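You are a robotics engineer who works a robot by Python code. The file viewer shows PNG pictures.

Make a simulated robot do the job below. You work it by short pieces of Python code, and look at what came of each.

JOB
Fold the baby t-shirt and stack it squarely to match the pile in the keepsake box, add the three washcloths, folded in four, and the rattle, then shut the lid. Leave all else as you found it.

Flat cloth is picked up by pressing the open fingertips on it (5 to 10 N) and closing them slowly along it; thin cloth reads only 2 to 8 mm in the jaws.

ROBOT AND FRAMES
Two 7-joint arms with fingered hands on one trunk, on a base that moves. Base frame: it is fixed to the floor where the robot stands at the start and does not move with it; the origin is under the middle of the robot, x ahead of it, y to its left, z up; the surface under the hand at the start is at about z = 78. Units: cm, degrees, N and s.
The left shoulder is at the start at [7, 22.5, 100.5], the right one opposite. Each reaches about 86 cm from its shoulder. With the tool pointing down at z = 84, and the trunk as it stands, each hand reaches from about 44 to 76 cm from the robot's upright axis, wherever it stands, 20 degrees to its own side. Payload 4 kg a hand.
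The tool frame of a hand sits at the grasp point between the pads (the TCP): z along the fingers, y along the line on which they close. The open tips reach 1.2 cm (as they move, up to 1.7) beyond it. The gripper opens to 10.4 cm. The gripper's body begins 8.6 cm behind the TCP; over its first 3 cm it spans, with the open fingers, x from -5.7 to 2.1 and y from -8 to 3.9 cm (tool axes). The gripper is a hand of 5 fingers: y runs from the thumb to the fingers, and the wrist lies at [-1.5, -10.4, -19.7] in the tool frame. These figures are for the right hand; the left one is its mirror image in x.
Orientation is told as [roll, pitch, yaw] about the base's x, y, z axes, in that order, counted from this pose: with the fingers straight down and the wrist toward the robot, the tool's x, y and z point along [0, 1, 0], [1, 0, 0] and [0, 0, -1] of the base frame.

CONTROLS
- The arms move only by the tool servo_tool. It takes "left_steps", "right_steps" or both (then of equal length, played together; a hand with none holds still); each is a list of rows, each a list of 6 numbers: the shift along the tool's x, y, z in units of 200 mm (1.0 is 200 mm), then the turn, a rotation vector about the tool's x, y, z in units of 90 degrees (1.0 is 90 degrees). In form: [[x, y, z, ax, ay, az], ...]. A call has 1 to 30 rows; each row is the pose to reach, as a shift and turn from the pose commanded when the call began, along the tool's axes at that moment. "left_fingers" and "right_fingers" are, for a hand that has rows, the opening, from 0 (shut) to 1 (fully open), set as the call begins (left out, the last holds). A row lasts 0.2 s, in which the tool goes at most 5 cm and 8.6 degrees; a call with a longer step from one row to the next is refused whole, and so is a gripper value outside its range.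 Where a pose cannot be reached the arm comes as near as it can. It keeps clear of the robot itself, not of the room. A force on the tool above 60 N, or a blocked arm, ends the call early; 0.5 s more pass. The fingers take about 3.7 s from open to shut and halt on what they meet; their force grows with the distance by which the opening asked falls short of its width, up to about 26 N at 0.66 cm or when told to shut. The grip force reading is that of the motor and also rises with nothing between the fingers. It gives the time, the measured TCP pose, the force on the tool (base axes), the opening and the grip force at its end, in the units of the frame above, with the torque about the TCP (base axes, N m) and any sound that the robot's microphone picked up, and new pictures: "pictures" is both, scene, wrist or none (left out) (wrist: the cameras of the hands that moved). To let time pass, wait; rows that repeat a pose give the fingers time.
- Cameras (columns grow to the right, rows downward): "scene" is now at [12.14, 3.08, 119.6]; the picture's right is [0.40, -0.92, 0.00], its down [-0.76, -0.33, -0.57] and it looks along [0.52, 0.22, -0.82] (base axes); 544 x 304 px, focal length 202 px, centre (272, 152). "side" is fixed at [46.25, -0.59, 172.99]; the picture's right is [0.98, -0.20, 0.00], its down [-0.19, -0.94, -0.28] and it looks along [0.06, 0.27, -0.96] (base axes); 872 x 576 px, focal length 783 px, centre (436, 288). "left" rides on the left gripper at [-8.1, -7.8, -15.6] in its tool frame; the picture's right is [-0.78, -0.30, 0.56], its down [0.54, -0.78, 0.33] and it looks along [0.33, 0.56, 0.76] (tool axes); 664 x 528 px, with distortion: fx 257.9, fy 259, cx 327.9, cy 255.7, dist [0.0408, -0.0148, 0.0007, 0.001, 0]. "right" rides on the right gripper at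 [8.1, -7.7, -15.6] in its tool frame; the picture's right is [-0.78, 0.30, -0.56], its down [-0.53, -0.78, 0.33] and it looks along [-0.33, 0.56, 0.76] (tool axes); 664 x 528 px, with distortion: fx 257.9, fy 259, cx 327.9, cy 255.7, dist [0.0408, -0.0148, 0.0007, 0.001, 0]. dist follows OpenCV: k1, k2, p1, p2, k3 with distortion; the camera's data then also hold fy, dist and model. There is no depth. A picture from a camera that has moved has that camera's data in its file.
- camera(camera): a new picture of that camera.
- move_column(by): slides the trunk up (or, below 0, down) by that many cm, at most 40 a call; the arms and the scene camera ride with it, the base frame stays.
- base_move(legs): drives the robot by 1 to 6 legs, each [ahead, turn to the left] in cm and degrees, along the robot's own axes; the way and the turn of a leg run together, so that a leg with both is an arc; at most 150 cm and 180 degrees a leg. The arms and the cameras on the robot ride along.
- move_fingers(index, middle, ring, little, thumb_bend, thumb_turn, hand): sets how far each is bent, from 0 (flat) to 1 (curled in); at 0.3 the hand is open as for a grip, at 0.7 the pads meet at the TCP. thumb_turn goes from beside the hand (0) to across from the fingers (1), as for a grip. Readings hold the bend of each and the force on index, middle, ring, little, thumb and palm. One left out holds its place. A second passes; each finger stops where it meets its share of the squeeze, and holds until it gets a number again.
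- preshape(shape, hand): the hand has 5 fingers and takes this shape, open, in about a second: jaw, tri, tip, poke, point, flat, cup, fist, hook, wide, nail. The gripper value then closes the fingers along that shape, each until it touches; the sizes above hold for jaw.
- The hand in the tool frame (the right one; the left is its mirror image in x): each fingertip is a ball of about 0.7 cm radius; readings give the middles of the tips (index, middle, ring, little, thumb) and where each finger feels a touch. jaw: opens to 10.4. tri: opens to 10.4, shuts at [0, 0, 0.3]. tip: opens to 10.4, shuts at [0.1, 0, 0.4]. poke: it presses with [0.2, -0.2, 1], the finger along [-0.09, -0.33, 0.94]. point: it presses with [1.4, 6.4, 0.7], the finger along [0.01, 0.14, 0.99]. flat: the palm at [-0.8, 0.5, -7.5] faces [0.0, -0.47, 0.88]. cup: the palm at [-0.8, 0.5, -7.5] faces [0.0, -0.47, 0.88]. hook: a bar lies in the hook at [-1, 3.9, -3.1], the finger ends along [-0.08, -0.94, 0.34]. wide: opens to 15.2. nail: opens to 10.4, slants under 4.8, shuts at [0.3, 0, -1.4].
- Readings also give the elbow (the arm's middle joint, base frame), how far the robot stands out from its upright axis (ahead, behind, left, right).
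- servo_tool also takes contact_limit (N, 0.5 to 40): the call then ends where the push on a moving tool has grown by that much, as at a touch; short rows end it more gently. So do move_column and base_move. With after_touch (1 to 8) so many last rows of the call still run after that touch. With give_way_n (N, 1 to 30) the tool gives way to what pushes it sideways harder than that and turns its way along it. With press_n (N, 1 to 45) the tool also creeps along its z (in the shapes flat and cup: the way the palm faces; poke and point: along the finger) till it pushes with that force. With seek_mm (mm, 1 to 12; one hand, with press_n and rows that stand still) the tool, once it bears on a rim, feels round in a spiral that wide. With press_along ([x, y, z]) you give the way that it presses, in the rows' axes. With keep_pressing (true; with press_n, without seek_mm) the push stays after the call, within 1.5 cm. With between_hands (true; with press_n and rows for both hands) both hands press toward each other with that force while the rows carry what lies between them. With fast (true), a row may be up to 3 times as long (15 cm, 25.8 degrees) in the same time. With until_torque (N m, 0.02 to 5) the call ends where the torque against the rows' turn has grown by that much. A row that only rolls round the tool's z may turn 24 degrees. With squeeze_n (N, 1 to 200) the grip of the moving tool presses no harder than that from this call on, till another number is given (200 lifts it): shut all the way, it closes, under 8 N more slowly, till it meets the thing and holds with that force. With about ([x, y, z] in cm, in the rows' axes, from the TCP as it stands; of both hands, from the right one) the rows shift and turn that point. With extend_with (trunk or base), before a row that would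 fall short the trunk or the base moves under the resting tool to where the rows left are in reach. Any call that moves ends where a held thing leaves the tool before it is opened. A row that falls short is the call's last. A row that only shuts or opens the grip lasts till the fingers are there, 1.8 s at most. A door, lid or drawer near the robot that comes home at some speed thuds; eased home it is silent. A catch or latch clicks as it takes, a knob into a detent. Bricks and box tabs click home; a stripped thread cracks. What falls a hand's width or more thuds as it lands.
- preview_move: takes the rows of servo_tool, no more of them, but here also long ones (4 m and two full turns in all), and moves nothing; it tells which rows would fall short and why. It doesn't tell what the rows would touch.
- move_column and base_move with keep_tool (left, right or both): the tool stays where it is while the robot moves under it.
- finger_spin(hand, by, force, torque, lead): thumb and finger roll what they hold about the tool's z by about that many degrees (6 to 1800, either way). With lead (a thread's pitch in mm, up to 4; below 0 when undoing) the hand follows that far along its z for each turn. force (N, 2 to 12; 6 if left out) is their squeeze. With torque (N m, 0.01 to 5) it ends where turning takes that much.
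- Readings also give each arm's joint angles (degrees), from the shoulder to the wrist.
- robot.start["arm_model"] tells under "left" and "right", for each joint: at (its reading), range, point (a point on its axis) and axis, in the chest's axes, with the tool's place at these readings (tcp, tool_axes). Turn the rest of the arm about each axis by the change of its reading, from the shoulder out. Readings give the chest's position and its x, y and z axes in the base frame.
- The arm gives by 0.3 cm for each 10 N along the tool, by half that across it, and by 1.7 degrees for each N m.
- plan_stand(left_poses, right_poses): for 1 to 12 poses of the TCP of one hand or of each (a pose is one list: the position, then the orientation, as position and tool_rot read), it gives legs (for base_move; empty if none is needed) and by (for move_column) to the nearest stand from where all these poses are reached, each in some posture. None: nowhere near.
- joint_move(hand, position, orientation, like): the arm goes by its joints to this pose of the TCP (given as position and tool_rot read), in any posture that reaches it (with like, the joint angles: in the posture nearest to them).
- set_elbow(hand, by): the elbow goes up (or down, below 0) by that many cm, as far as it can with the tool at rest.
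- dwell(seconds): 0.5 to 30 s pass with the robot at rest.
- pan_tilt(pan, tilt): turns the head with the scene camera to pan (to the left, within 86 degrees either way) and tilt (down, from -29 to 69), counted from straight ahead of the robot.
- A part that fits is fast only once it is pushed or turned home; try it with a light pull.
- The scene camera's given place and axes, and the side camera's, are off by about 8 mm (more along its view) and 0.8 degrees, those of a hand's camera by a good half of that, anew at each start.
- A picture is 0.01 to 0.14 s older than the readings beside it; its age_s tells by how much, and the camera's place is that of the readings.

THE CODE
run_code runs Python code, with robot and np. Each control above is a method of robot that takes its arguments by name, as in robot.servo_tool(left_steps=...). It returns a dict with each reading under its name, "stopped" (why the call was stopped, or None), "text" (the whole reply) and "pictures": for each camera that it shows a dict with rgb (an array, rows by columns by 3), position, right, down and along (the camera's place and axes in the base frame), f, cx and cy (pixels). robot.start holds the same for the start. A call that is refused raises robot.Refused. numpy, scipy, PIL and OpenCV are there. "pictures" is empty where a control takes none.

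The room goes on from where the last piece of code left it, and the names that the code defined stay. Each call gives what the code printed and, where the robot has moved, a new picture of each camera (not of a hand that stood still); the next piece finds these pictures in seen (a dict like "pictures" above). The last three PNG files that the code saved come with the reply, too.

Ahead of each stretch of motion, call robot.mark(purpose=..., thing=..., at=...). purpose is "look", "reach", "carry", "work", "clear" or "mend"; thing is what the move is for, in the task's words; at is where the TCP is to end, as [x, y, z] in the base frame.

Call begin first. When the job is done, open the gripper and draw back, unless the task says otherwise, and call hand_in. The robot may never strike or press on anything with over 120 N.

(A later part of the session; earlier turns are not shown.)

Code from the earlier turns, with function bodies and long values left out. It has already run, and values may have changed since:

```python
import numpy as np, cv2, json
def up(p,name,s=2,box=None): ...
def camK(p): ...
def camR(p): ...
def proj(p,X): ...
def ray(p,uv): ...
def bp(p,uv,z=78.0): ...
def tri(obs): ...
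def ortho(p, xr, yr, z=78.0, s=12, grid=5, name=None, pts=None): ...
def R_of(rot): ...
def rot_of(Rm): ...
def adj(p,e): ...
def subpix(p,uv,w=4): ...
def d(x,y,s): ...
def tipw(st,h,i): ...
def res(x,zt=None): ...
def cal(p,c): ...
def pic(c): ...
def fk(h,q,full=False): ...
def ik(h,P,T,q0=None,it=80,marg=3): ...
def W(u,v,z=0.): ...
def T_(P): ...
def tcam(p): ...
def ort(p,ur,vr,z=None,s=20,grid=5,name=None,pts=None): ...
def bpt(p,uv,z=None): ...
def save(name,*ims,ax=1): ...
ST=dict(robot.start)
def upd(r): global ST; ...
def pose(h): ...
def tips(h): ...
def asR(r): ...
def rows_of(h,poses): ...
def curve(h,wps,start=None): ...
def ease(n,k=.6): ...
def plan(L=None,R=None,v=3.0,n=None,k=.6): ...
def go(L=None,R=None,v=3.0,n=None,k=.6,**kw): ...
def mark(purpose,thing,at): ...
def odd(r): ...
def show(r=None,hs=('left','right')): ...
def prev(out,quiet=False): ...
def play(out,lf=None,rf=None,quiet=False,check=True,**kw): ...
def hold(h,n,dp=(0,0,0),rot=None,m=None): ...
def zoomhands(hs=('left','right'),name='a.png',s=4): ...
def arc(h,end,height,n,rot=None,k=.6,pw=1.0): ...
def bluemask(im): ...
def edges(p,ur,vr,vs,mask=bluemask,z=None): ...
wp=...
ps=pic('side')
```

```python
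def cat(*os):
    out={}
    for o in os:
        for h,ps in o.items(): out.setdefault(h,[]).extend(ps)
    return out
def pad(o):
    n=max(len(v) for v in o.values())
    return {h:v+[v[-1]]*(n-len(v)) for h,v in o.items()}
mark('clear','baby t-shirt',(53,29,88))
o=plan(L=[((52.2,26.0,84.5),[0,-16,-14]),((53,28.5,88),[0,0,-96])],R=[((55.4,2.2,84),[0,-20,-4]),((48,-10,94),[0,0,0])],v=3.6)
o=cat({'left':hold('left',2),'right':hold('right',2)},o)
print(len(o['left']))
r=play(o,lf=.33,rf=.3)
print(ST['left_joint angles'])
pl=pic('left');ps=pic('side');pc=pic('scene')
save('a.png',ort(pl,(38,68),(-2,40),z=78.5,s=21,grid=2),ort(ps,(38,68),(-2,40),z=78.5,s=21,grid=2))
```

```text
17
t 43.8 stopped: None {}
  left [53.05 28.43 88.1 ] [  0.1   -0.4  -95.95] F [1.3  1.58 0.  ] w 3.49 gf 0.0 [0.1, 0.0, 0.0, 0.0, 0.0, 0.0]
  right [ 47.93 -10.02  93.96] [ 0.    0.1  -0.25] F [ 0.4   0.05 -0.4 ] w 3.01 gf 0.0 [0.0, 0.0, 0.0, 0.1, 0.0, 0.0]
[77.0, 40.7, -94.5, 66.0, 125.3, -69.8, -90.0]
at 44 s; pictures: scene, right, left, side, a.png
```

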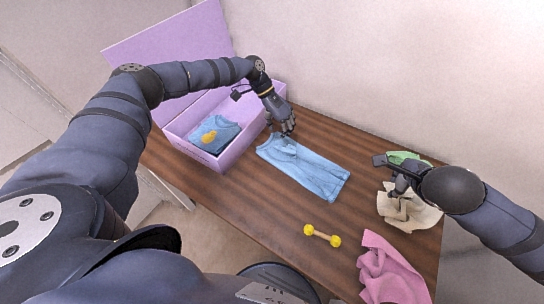

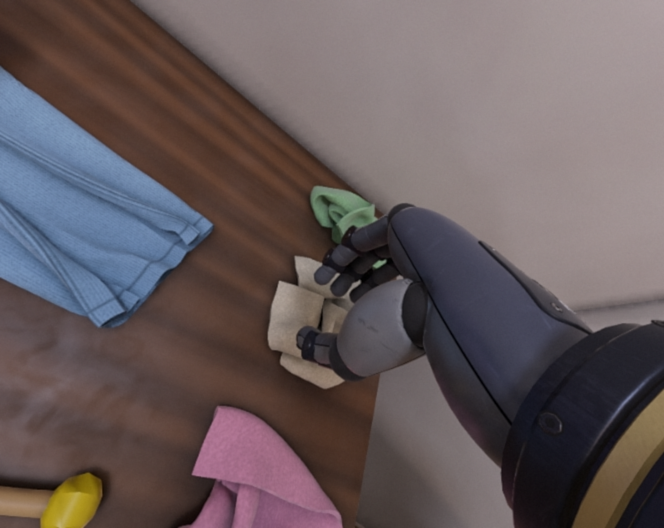

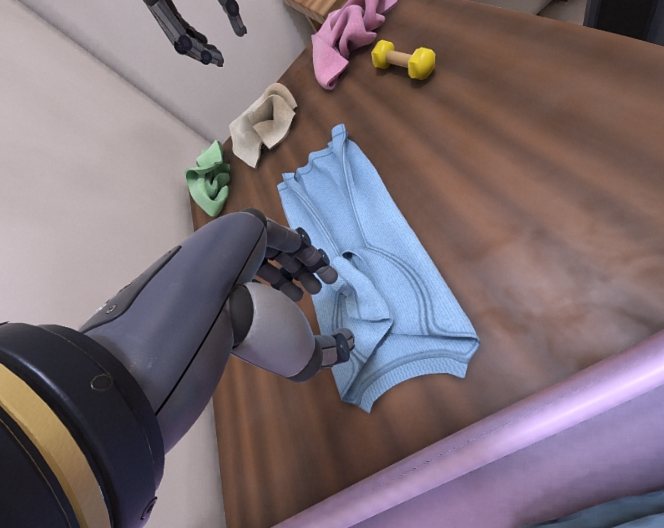

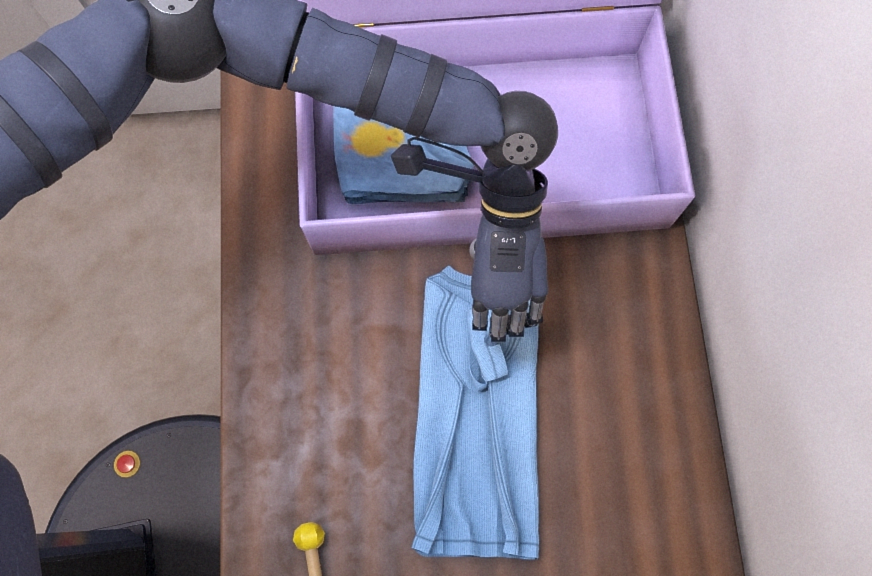

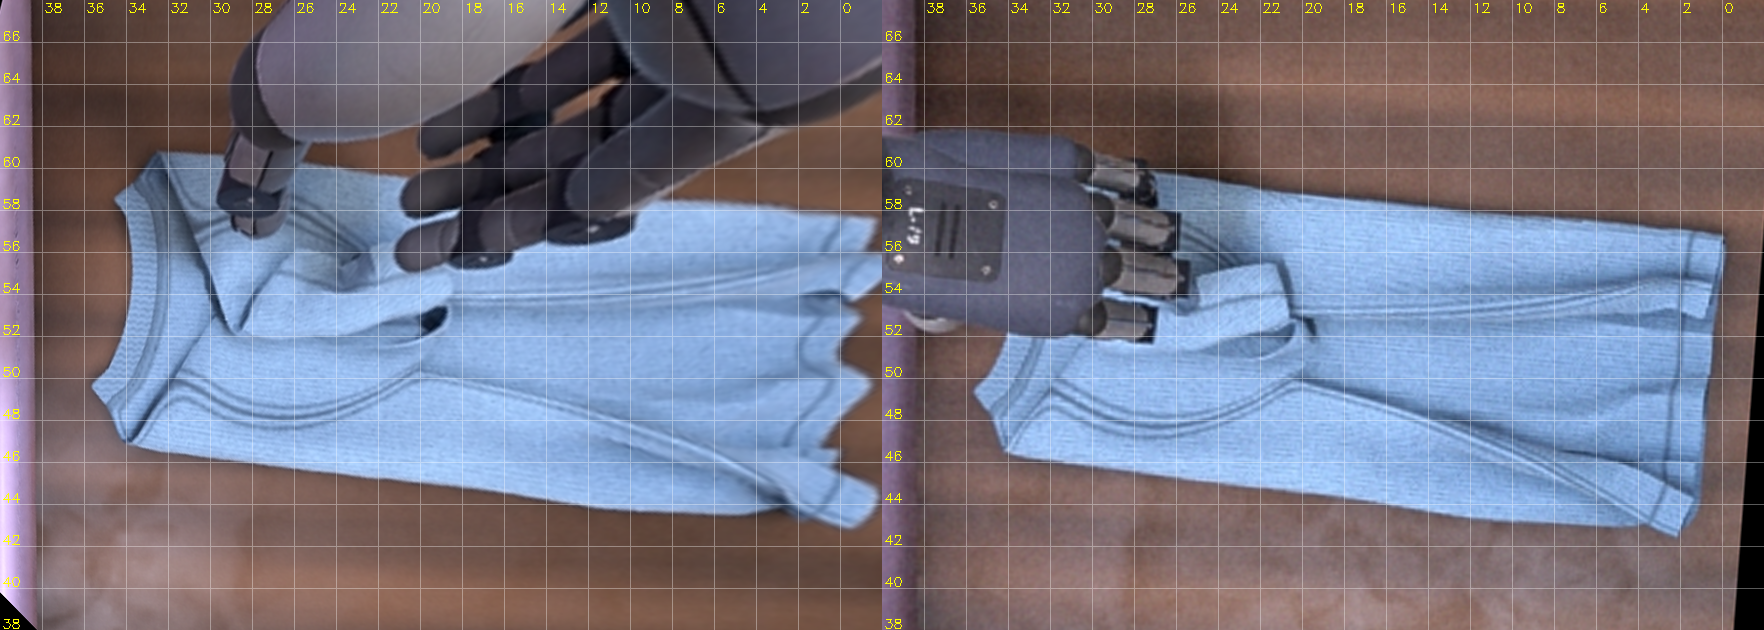

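```python
mark('reach','baby t-shirt',(53.3,29.7,79.5))
r=go(L=[((53.3,29.7,80.5),[0,-6,-96.5])],v=1.8)
r=play({'left':hold('left',6)},press_n=9,check=False)
print(tips('left')[[0,1,2,4]],ST['left_wrist_torque'])
zoomhands(('left',))
```

```text
t 45.2 stopped: None {}
  left [53.27 29.85 80.42] [ -0.1   -5.9  -96.15] F [0.23 1.34 1.2 ] w 3.49 gf 0.1 [0.0, 0.0, 0.0, 0.0, 0.0, 0.1]
t 47.0 stopped: None {}
  left [53.25 29.66 79.49] [  0.1   -6.2  -96.15] F [0.67 1.8  7.8 ] w 3.54 gf 0.0 [0.0, 0.1, 0.0, 0.1, 0.0, 0.1]
[[52.47 27.34 79.34]
 [54.11 27.1  79.49]
 [55.67 26.86 79.72]
 [53.57 32.1  78.87]] [-0.41, 0.1, 0.17]
at 47 s; pictures: scene, left, side, a.png
```

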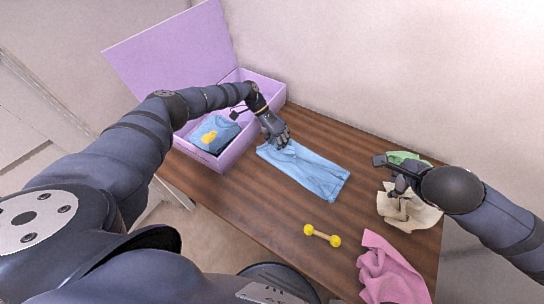

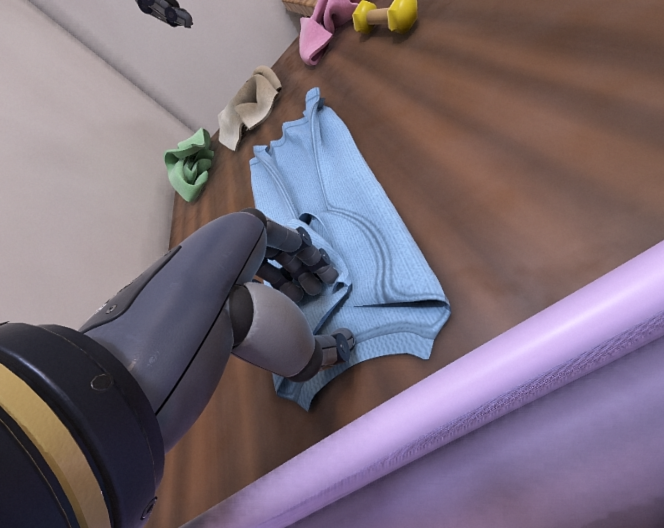

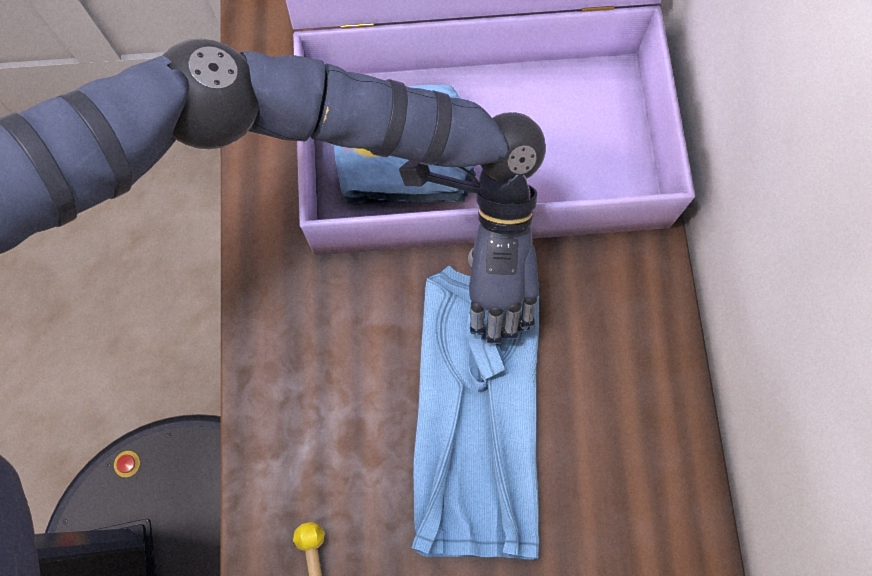

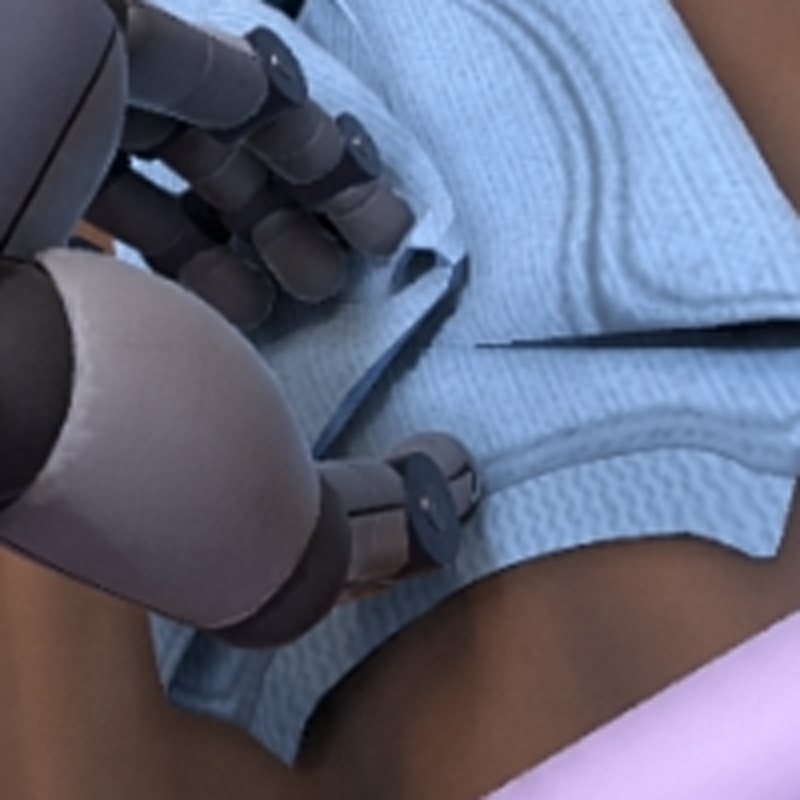

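```python
mark('work','baby t-shirt',(53.1,28.2,79.4))
r=play({'left':hold('left',9,(-.17,-1.5,0),rot=[0,-4,-96.5],m=6)},lf=0,press_n=9,check=False)
print(tips('left')[[0,1,2,4]],ST['left_fingertips'])
zoomhands(('left',))
```

```text
t 49.3 stopped: None {}
  left [53.12 28.07 79.69] [  0.2   -3.8  -96.65] F [0.48 3.19 9.4 ] w 0.0 gf 26.4 [0.1, 0.0, 0.1, 0.0, 0.0, 0.1]
[[52.33 27.52 79.22]
 [54.36 27.66 79.4 ]
 [55.79 27.76 79.7 ]
 [53.2  28.66 79.37]] [[-0.72, 0.61, 0.51], [1.28, 0.25, 0.31], [2.69, 0.0, 0.0], [4.33, 0.19, -1.22], [0.01, -0.61, 0.28]]
at 50 s; pictures: scene, left, side, a.png
```

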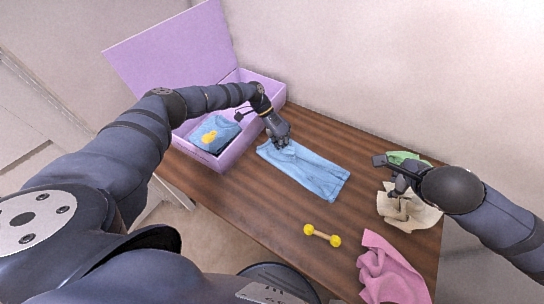

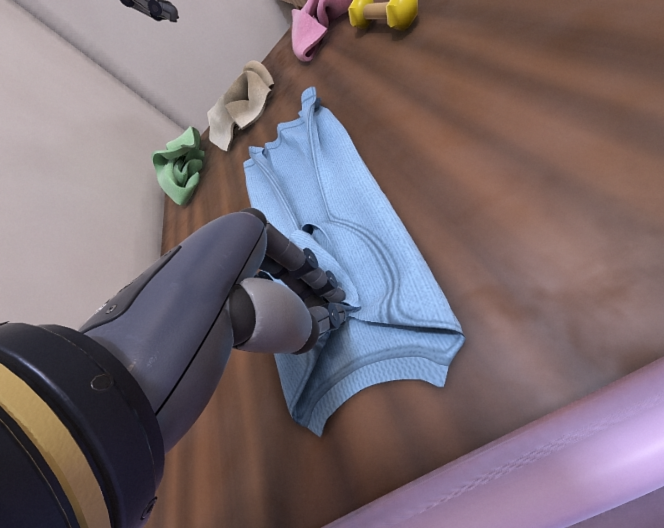

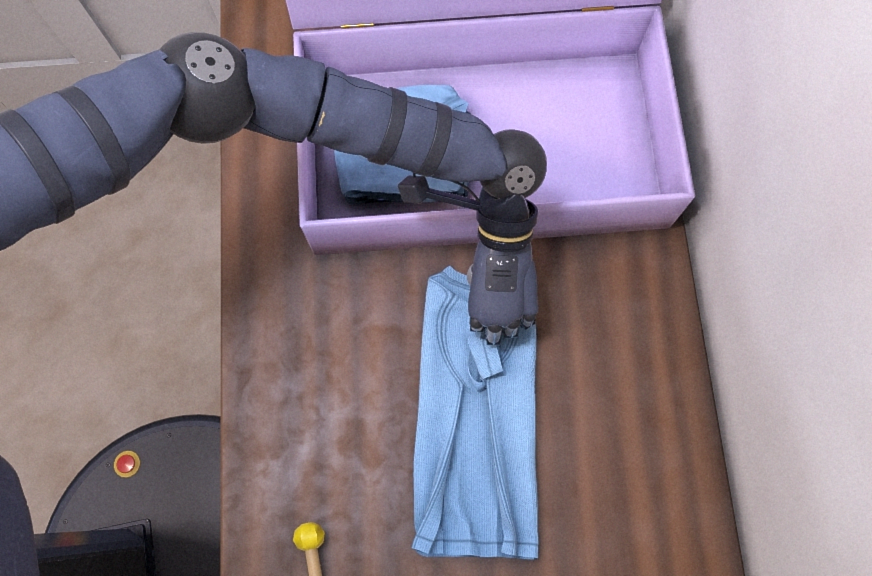

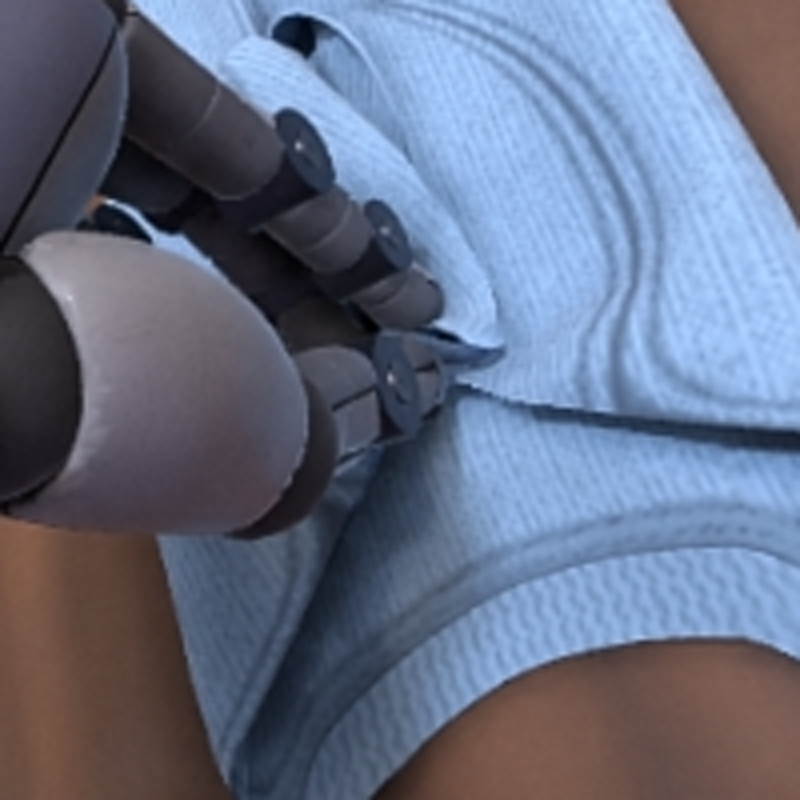

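```python
mark('mend','baby t-shirt',(53.2,29.6,79.4))
o=cat({'left':hold('left',2)},plan(L=[((53.15,28.6,81.6),[0,-6,-96.5]),((53.25,29.5,81.6),[0,-9,-96.5]),((53.25,29.6,80.4),[0,-10,-96.5])],n=6))
r=play(o,lf=.34)
r=play({'left':hold('left',5)},press_n=10,check=False)
print(tips('left')[[0,1,2,4]],ST['left_wrist_torque'])
zoomhands(('left',))
```

```text
t 53.9 stopped: None {}
  left [53.19 29.74 79.95] [ -0.3   -9.7  -96.65] F [0.05 1.92 0.8 ] w 3.49 gf 0.1 [0.1, 0.1, 0.0, 0.2, 0.1, 0.0]
t 55.5 stopped: None {}
  left [53.18 29.7  79.55] [ -0.2   -9.2  -96.65] F [0.34 4.28 9.1 ] w 3.55 gf 0.1 [0.0, 0.0, 0.1, 0.1, 8.1, 0.0]
[[52.36 27.35 79.62]
 [54.03 27.   79.55]
 [55.55 26.94 79.91]
 [53.34 32.21 78.88]] [0.01, 0.11, 0.18]
at 56 s; pictures: scene, left, side, a.png
```

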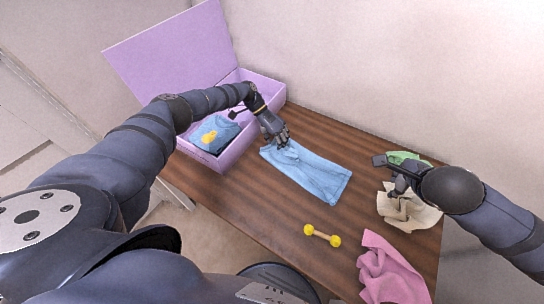

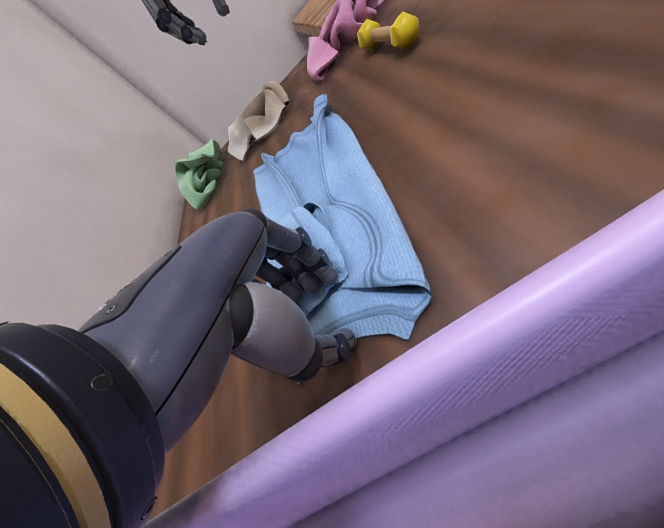

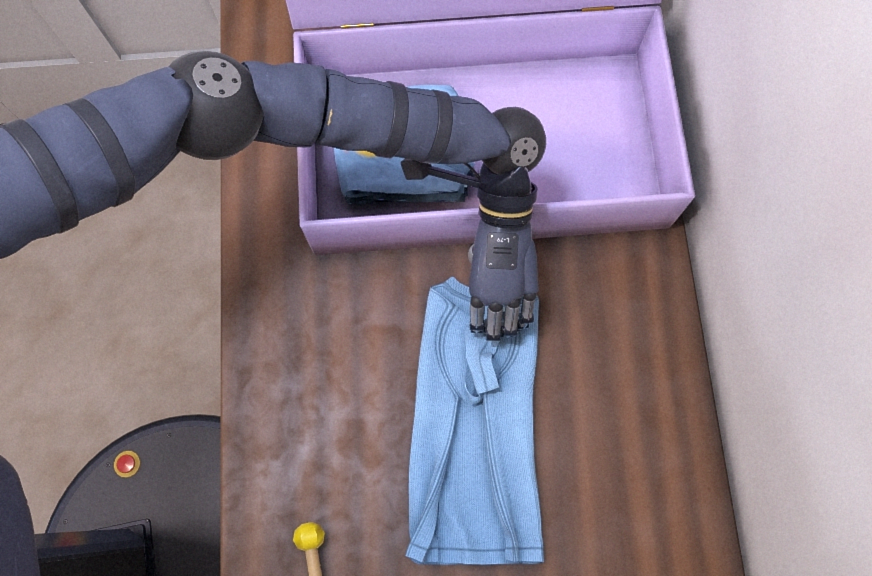

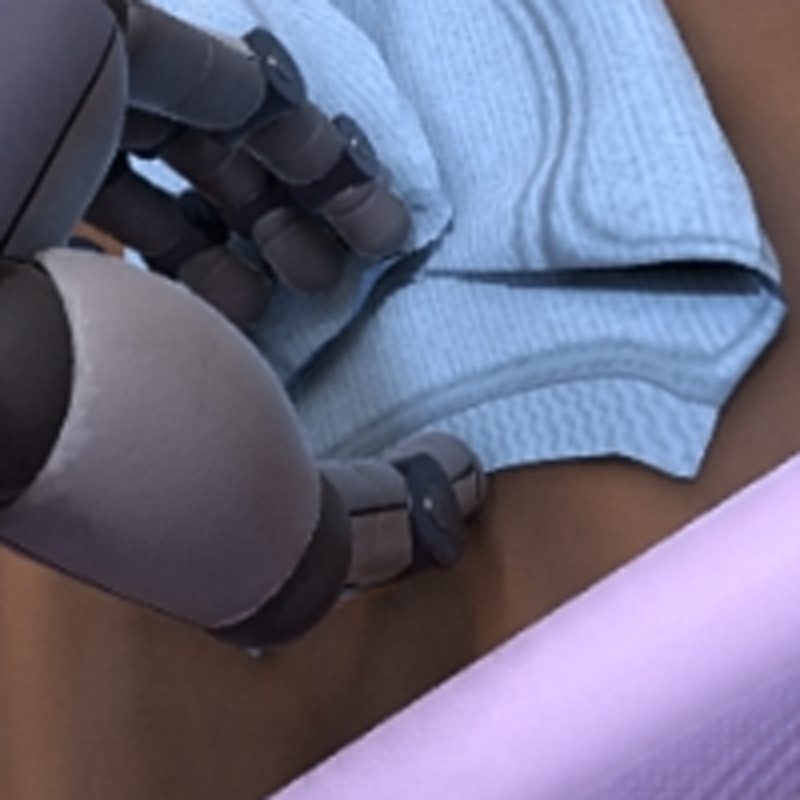

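```python
r=go(L=[((53.15,29.5,81.7),[0,-9,-96.5]),((52.95,27.9,81.7),[0,-9,-96.5]),((52.9,27.6,80.5),[0,-9.5,-96.5])],n=6)
r=play({'left':hold('left',5)},press_n=10,check=False)
print(tips('left')[[0,1,2,4]],ST['left_wrist_torque'])
zoomhands(('left',))
```

```text
t 57.2 stopped: None {}
  left [52.85 27.45 80.17] [ -0.1  -10.   -96.25] F [0.44 2.78 0.4 ] w 3.54 gf 0.0 [0.0, 0.0, 0.0, 0.0, 0.1, 0.0]
t 58.7 stopped: None {}
  left [52.92 27.4  79.57] [  0.    -9.8  -96.45] F [-1.23  3.17 10.  ] w 3.6 gf 0.1 [0.0, 0.0, 0.0, 0.0, 1.0, 0.0]
[[52.07 24.92 79.58]
 [53.78 24.7  79.6 ]
 [55.3  24.65 79.97]
 [53.26 29.76 78.83]] [-0.1, -0.01, 0.17]
at 59 s; pictures: scene, left, side, a.png
```

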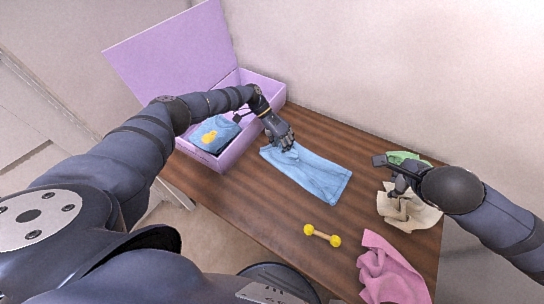

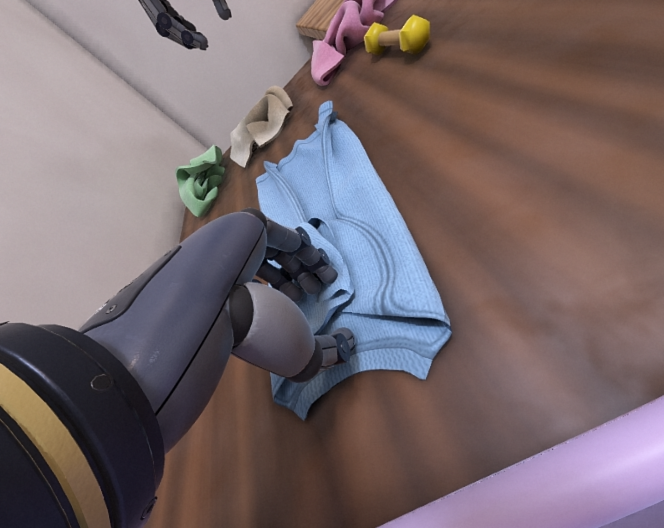

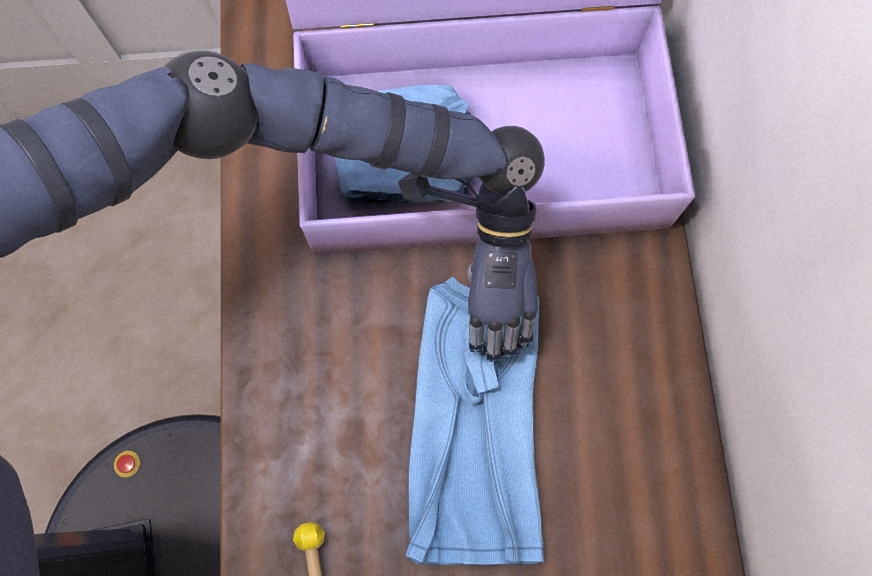

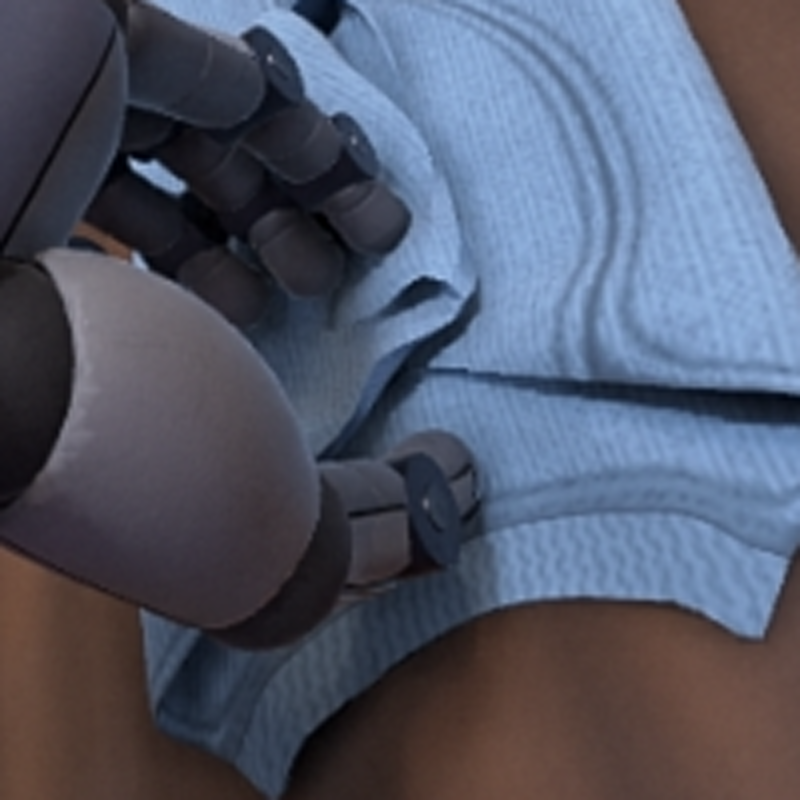

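```python
mark('work','baby t-shirt',(52.7,25.9,79.4))
r=play({'left':hold('left',8,(-.17,-1.5,-0.12),rot=[0,-17,-96.5],m=5)},lf=0,check=False)
print(tips('left')[[0,1,2,4]],ST['left_fingertips'])
zoomhands(('left',))
```

```text
t 60.8 stopped: None {}
  left [52.74 25.8  79.58] [  0.1  -17.3  -96.25] F [-1.17  3.48 11.  ] w 0.0 gf 26.1 [0.0, 0.0, 0.0, 0.0, 0.0, 0.1]
[[52.3  25.14 79.29]
 [53.67 24.93 79.4 ]
 [55.44 25.49 79.45]
 [52.94 26.62 78.9 ]] [[-0.36, 0.59, 0.49], [1.02, 0.68, 0.4], [2.72, -0.02, 0.13], [4.24, 0.12, -1.19], [0.11, -1.0, 0.4]]
at 61 s; pictures: scene, left, side, a.png
```

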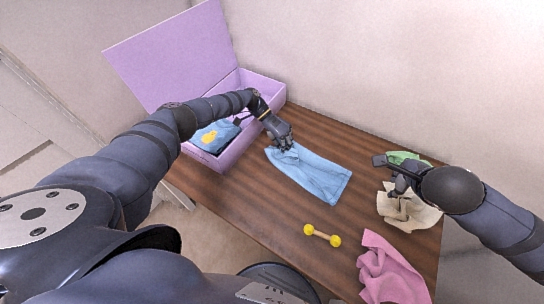

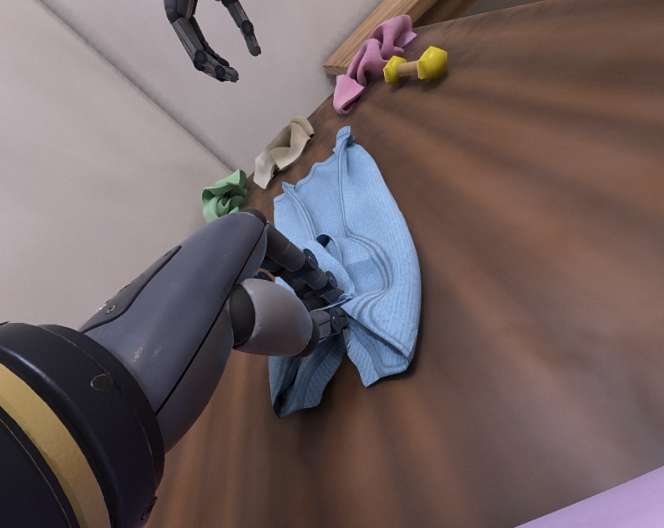

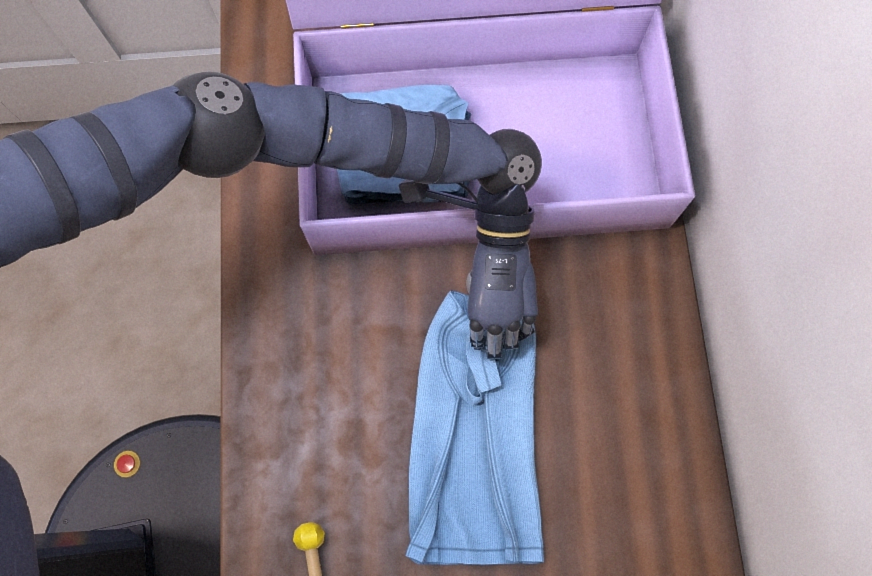

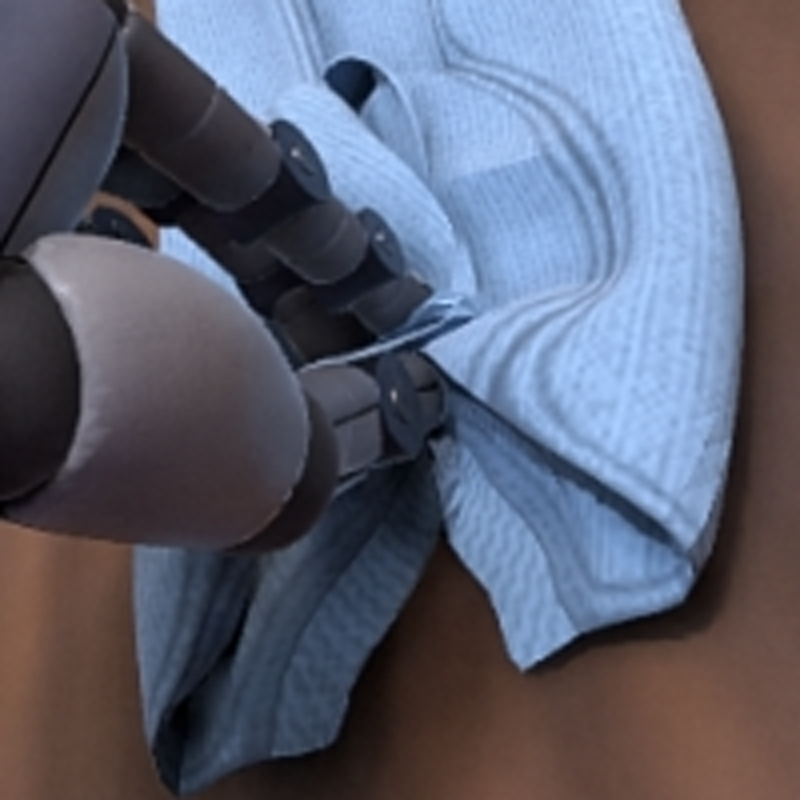

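```python
ps=pic('side'); print('hem corners',bpt(ps,[(406,562),(544,562)],78.4))
mark('work','baby t-shirt',(50.7,7.6,81.3))
o={'left':arc('left',(50.7,7.6,81.7),8.0,16,[0,25,-96.5])}
r=play(o)
ps=pic('side');ort(ps,(38,68),(-6,30),z=78.8,s=24,grid=2,name='b.png')
zoomhands(('left',))
```

```text
hem corners [[41.74  0.61 78.4 ]
 [57.43 -0.58 78.4 ]]
t 64.7 stopped: None {}
  left [50.53  7.6  81.12] [ -0.3   25.2  -96.85] F [ 2.73  5.3  -0.3 ] w 0.0 gf 25.6 [0.1, 0.0, 0.0, 0.1, 0.1, 0.0]
at 65 s; pictures: scene, left, side, b.png, a.png
```

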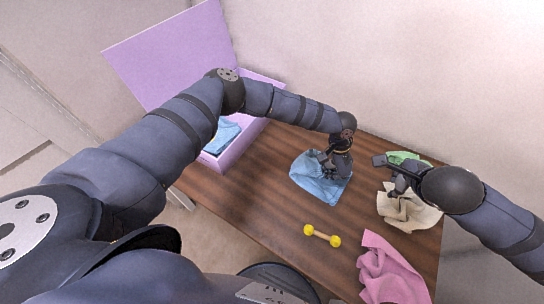

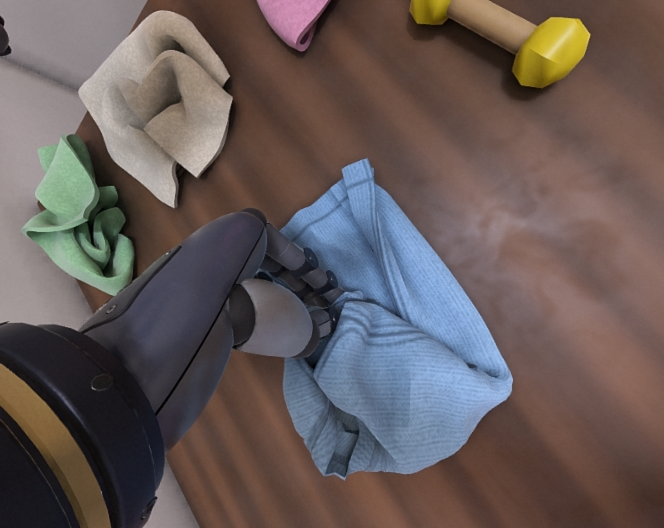

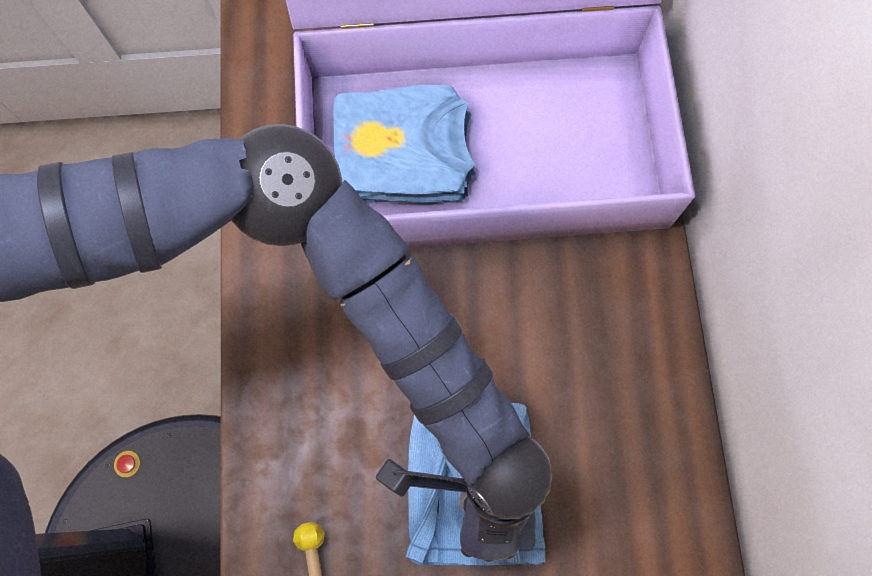

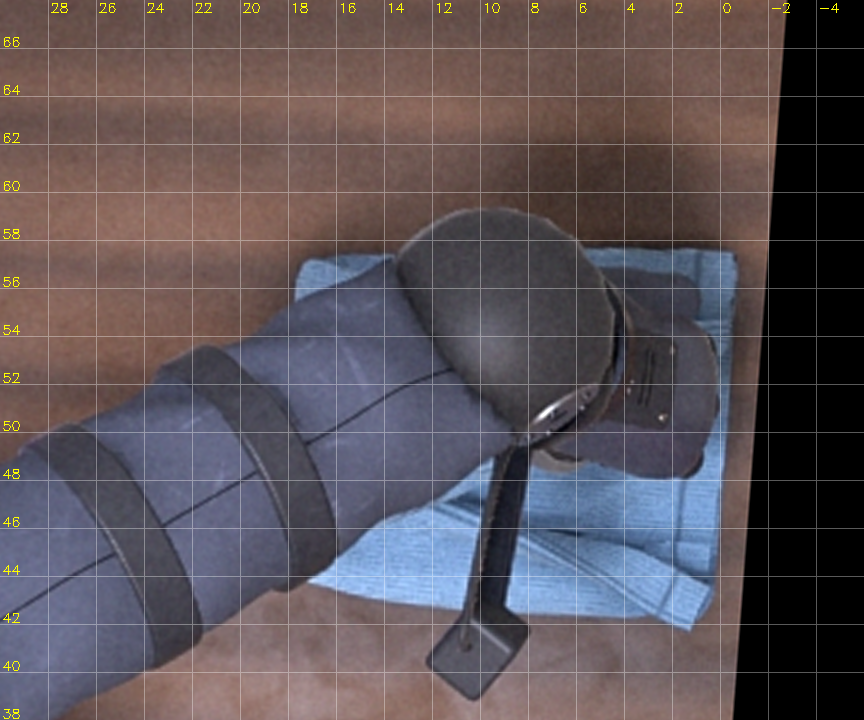

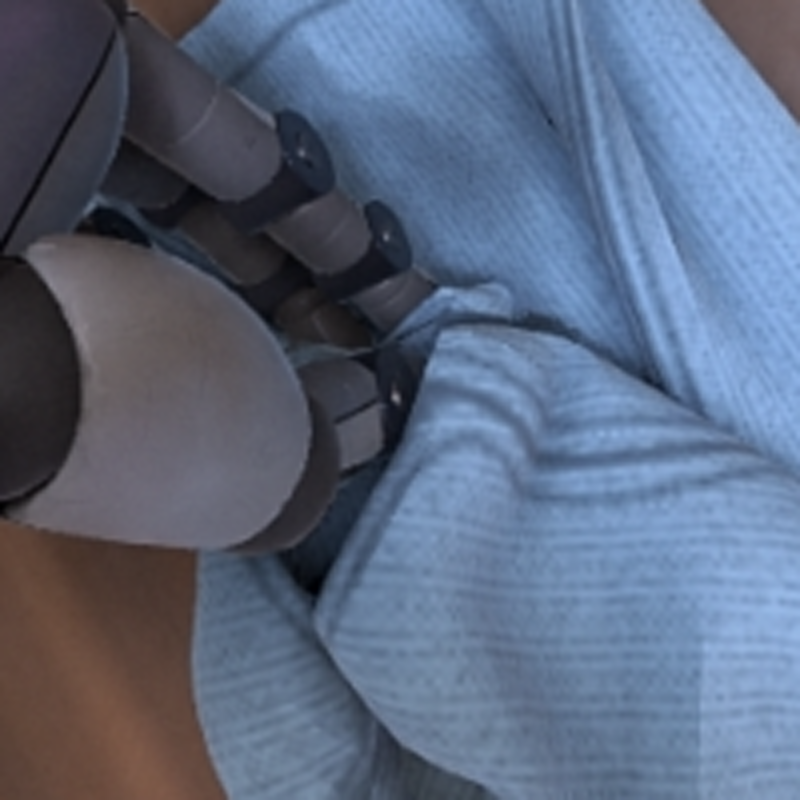

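```python
pc=pic('scene');pr=pic('right');pl=pic('left')
up(pc,'a.png',10,(275,125,375,215)); up(pr,'b.png',4,(0,120,260,360)); up(pl,'c.png',4,(250,140,540,500))
```

```text
at 65 s; pictures: a.png, b.png, c.png
```

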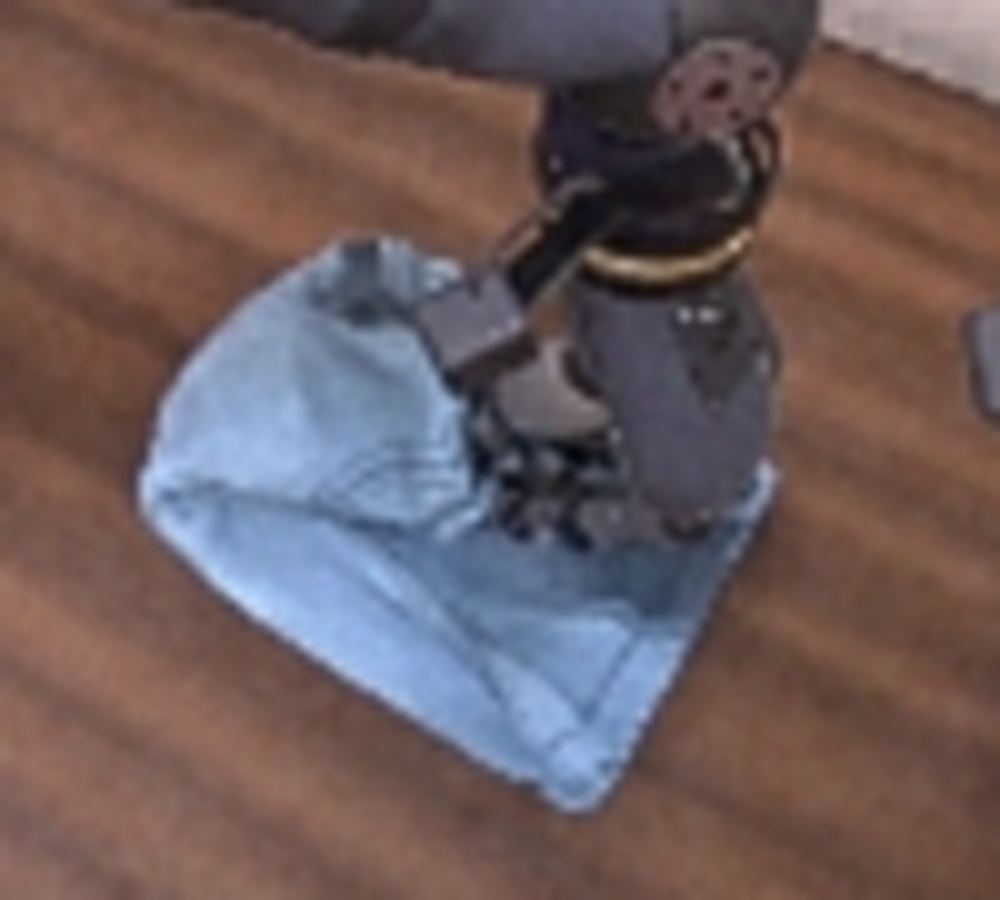

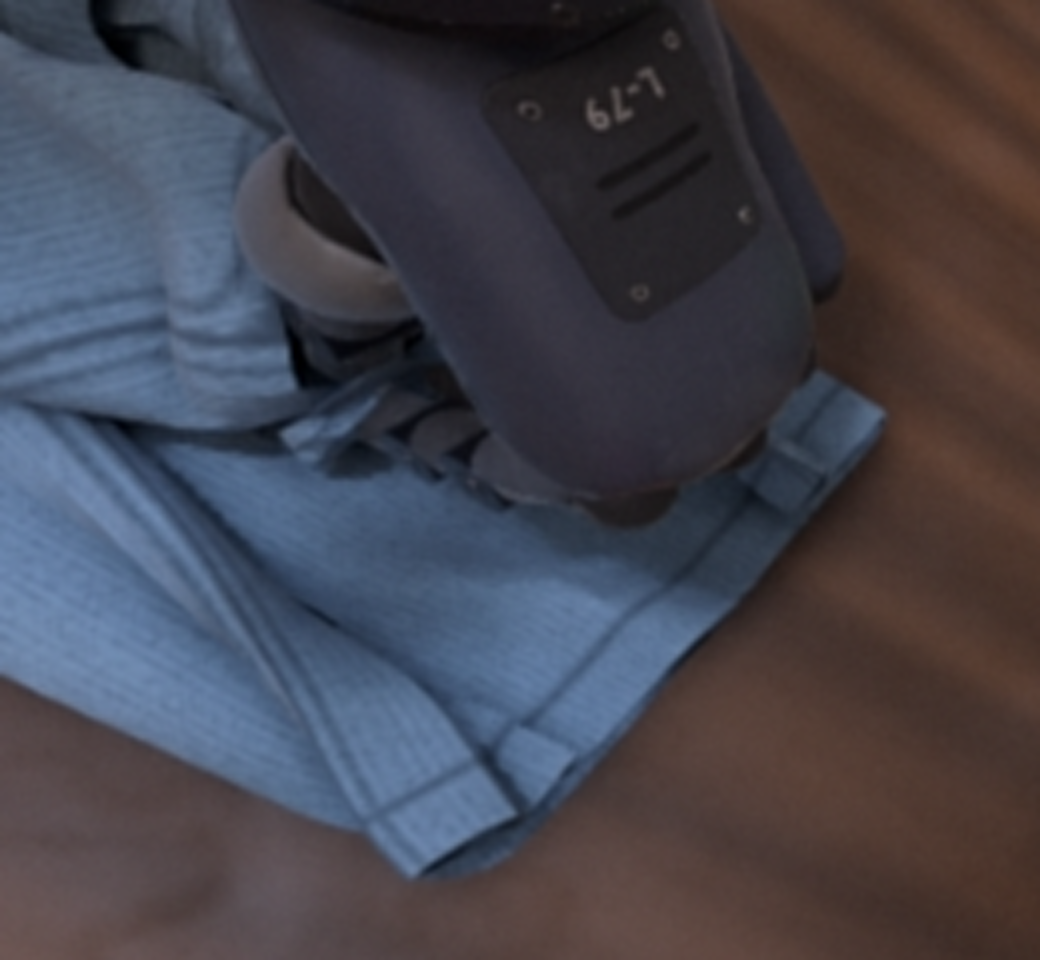

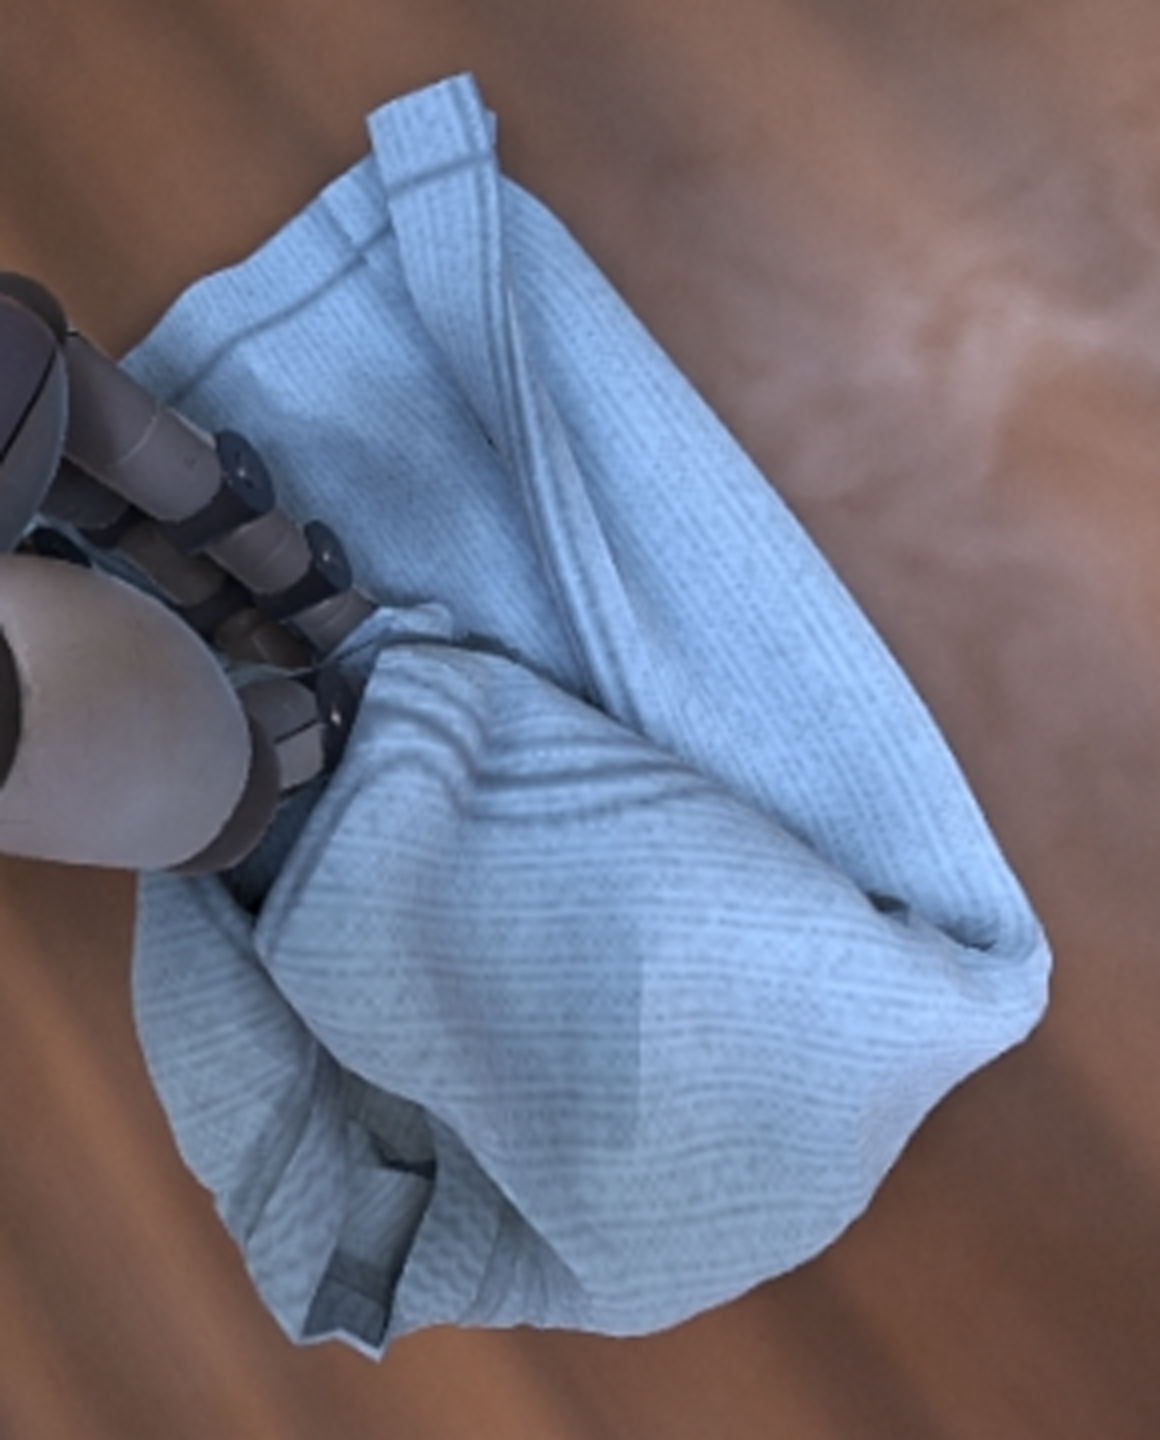

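```python
mark('mend','baby t-shirt',(52.74,25.8,79.9))
wp=[((50.8,9.5,85.0),[0,25,-96.5]),((51.6,16.5,88.3),[0,25,-96.5]),((52.5,24.0,85.3),[0,22,-96.5]),((52.8,26.4,82.2),[0,10,-96.5]),((52.74,26.0,80.6),[0,-6,-96.5])]
r=go(L=wp,n=15)
ps=pic('side');ort(ps,(38,68),(-6,38),z=78.5,s=22,grid=2,name='b.png')
up(pic('left'),'c.png',3,(220,80,540,480))
```

```text
t 68.1 stopped: None {}
  left [52.8  26.02 80.5 ] [ -0.1   -6.1  -96.25] F [0.7  2.31 0.  ] w 0.0 gf 25.4 [0.1, 0.0, 0.0, 0.0, 0.0, 0.0]
at 68 s; pictures: scene, left, side, b.png, c.png
```

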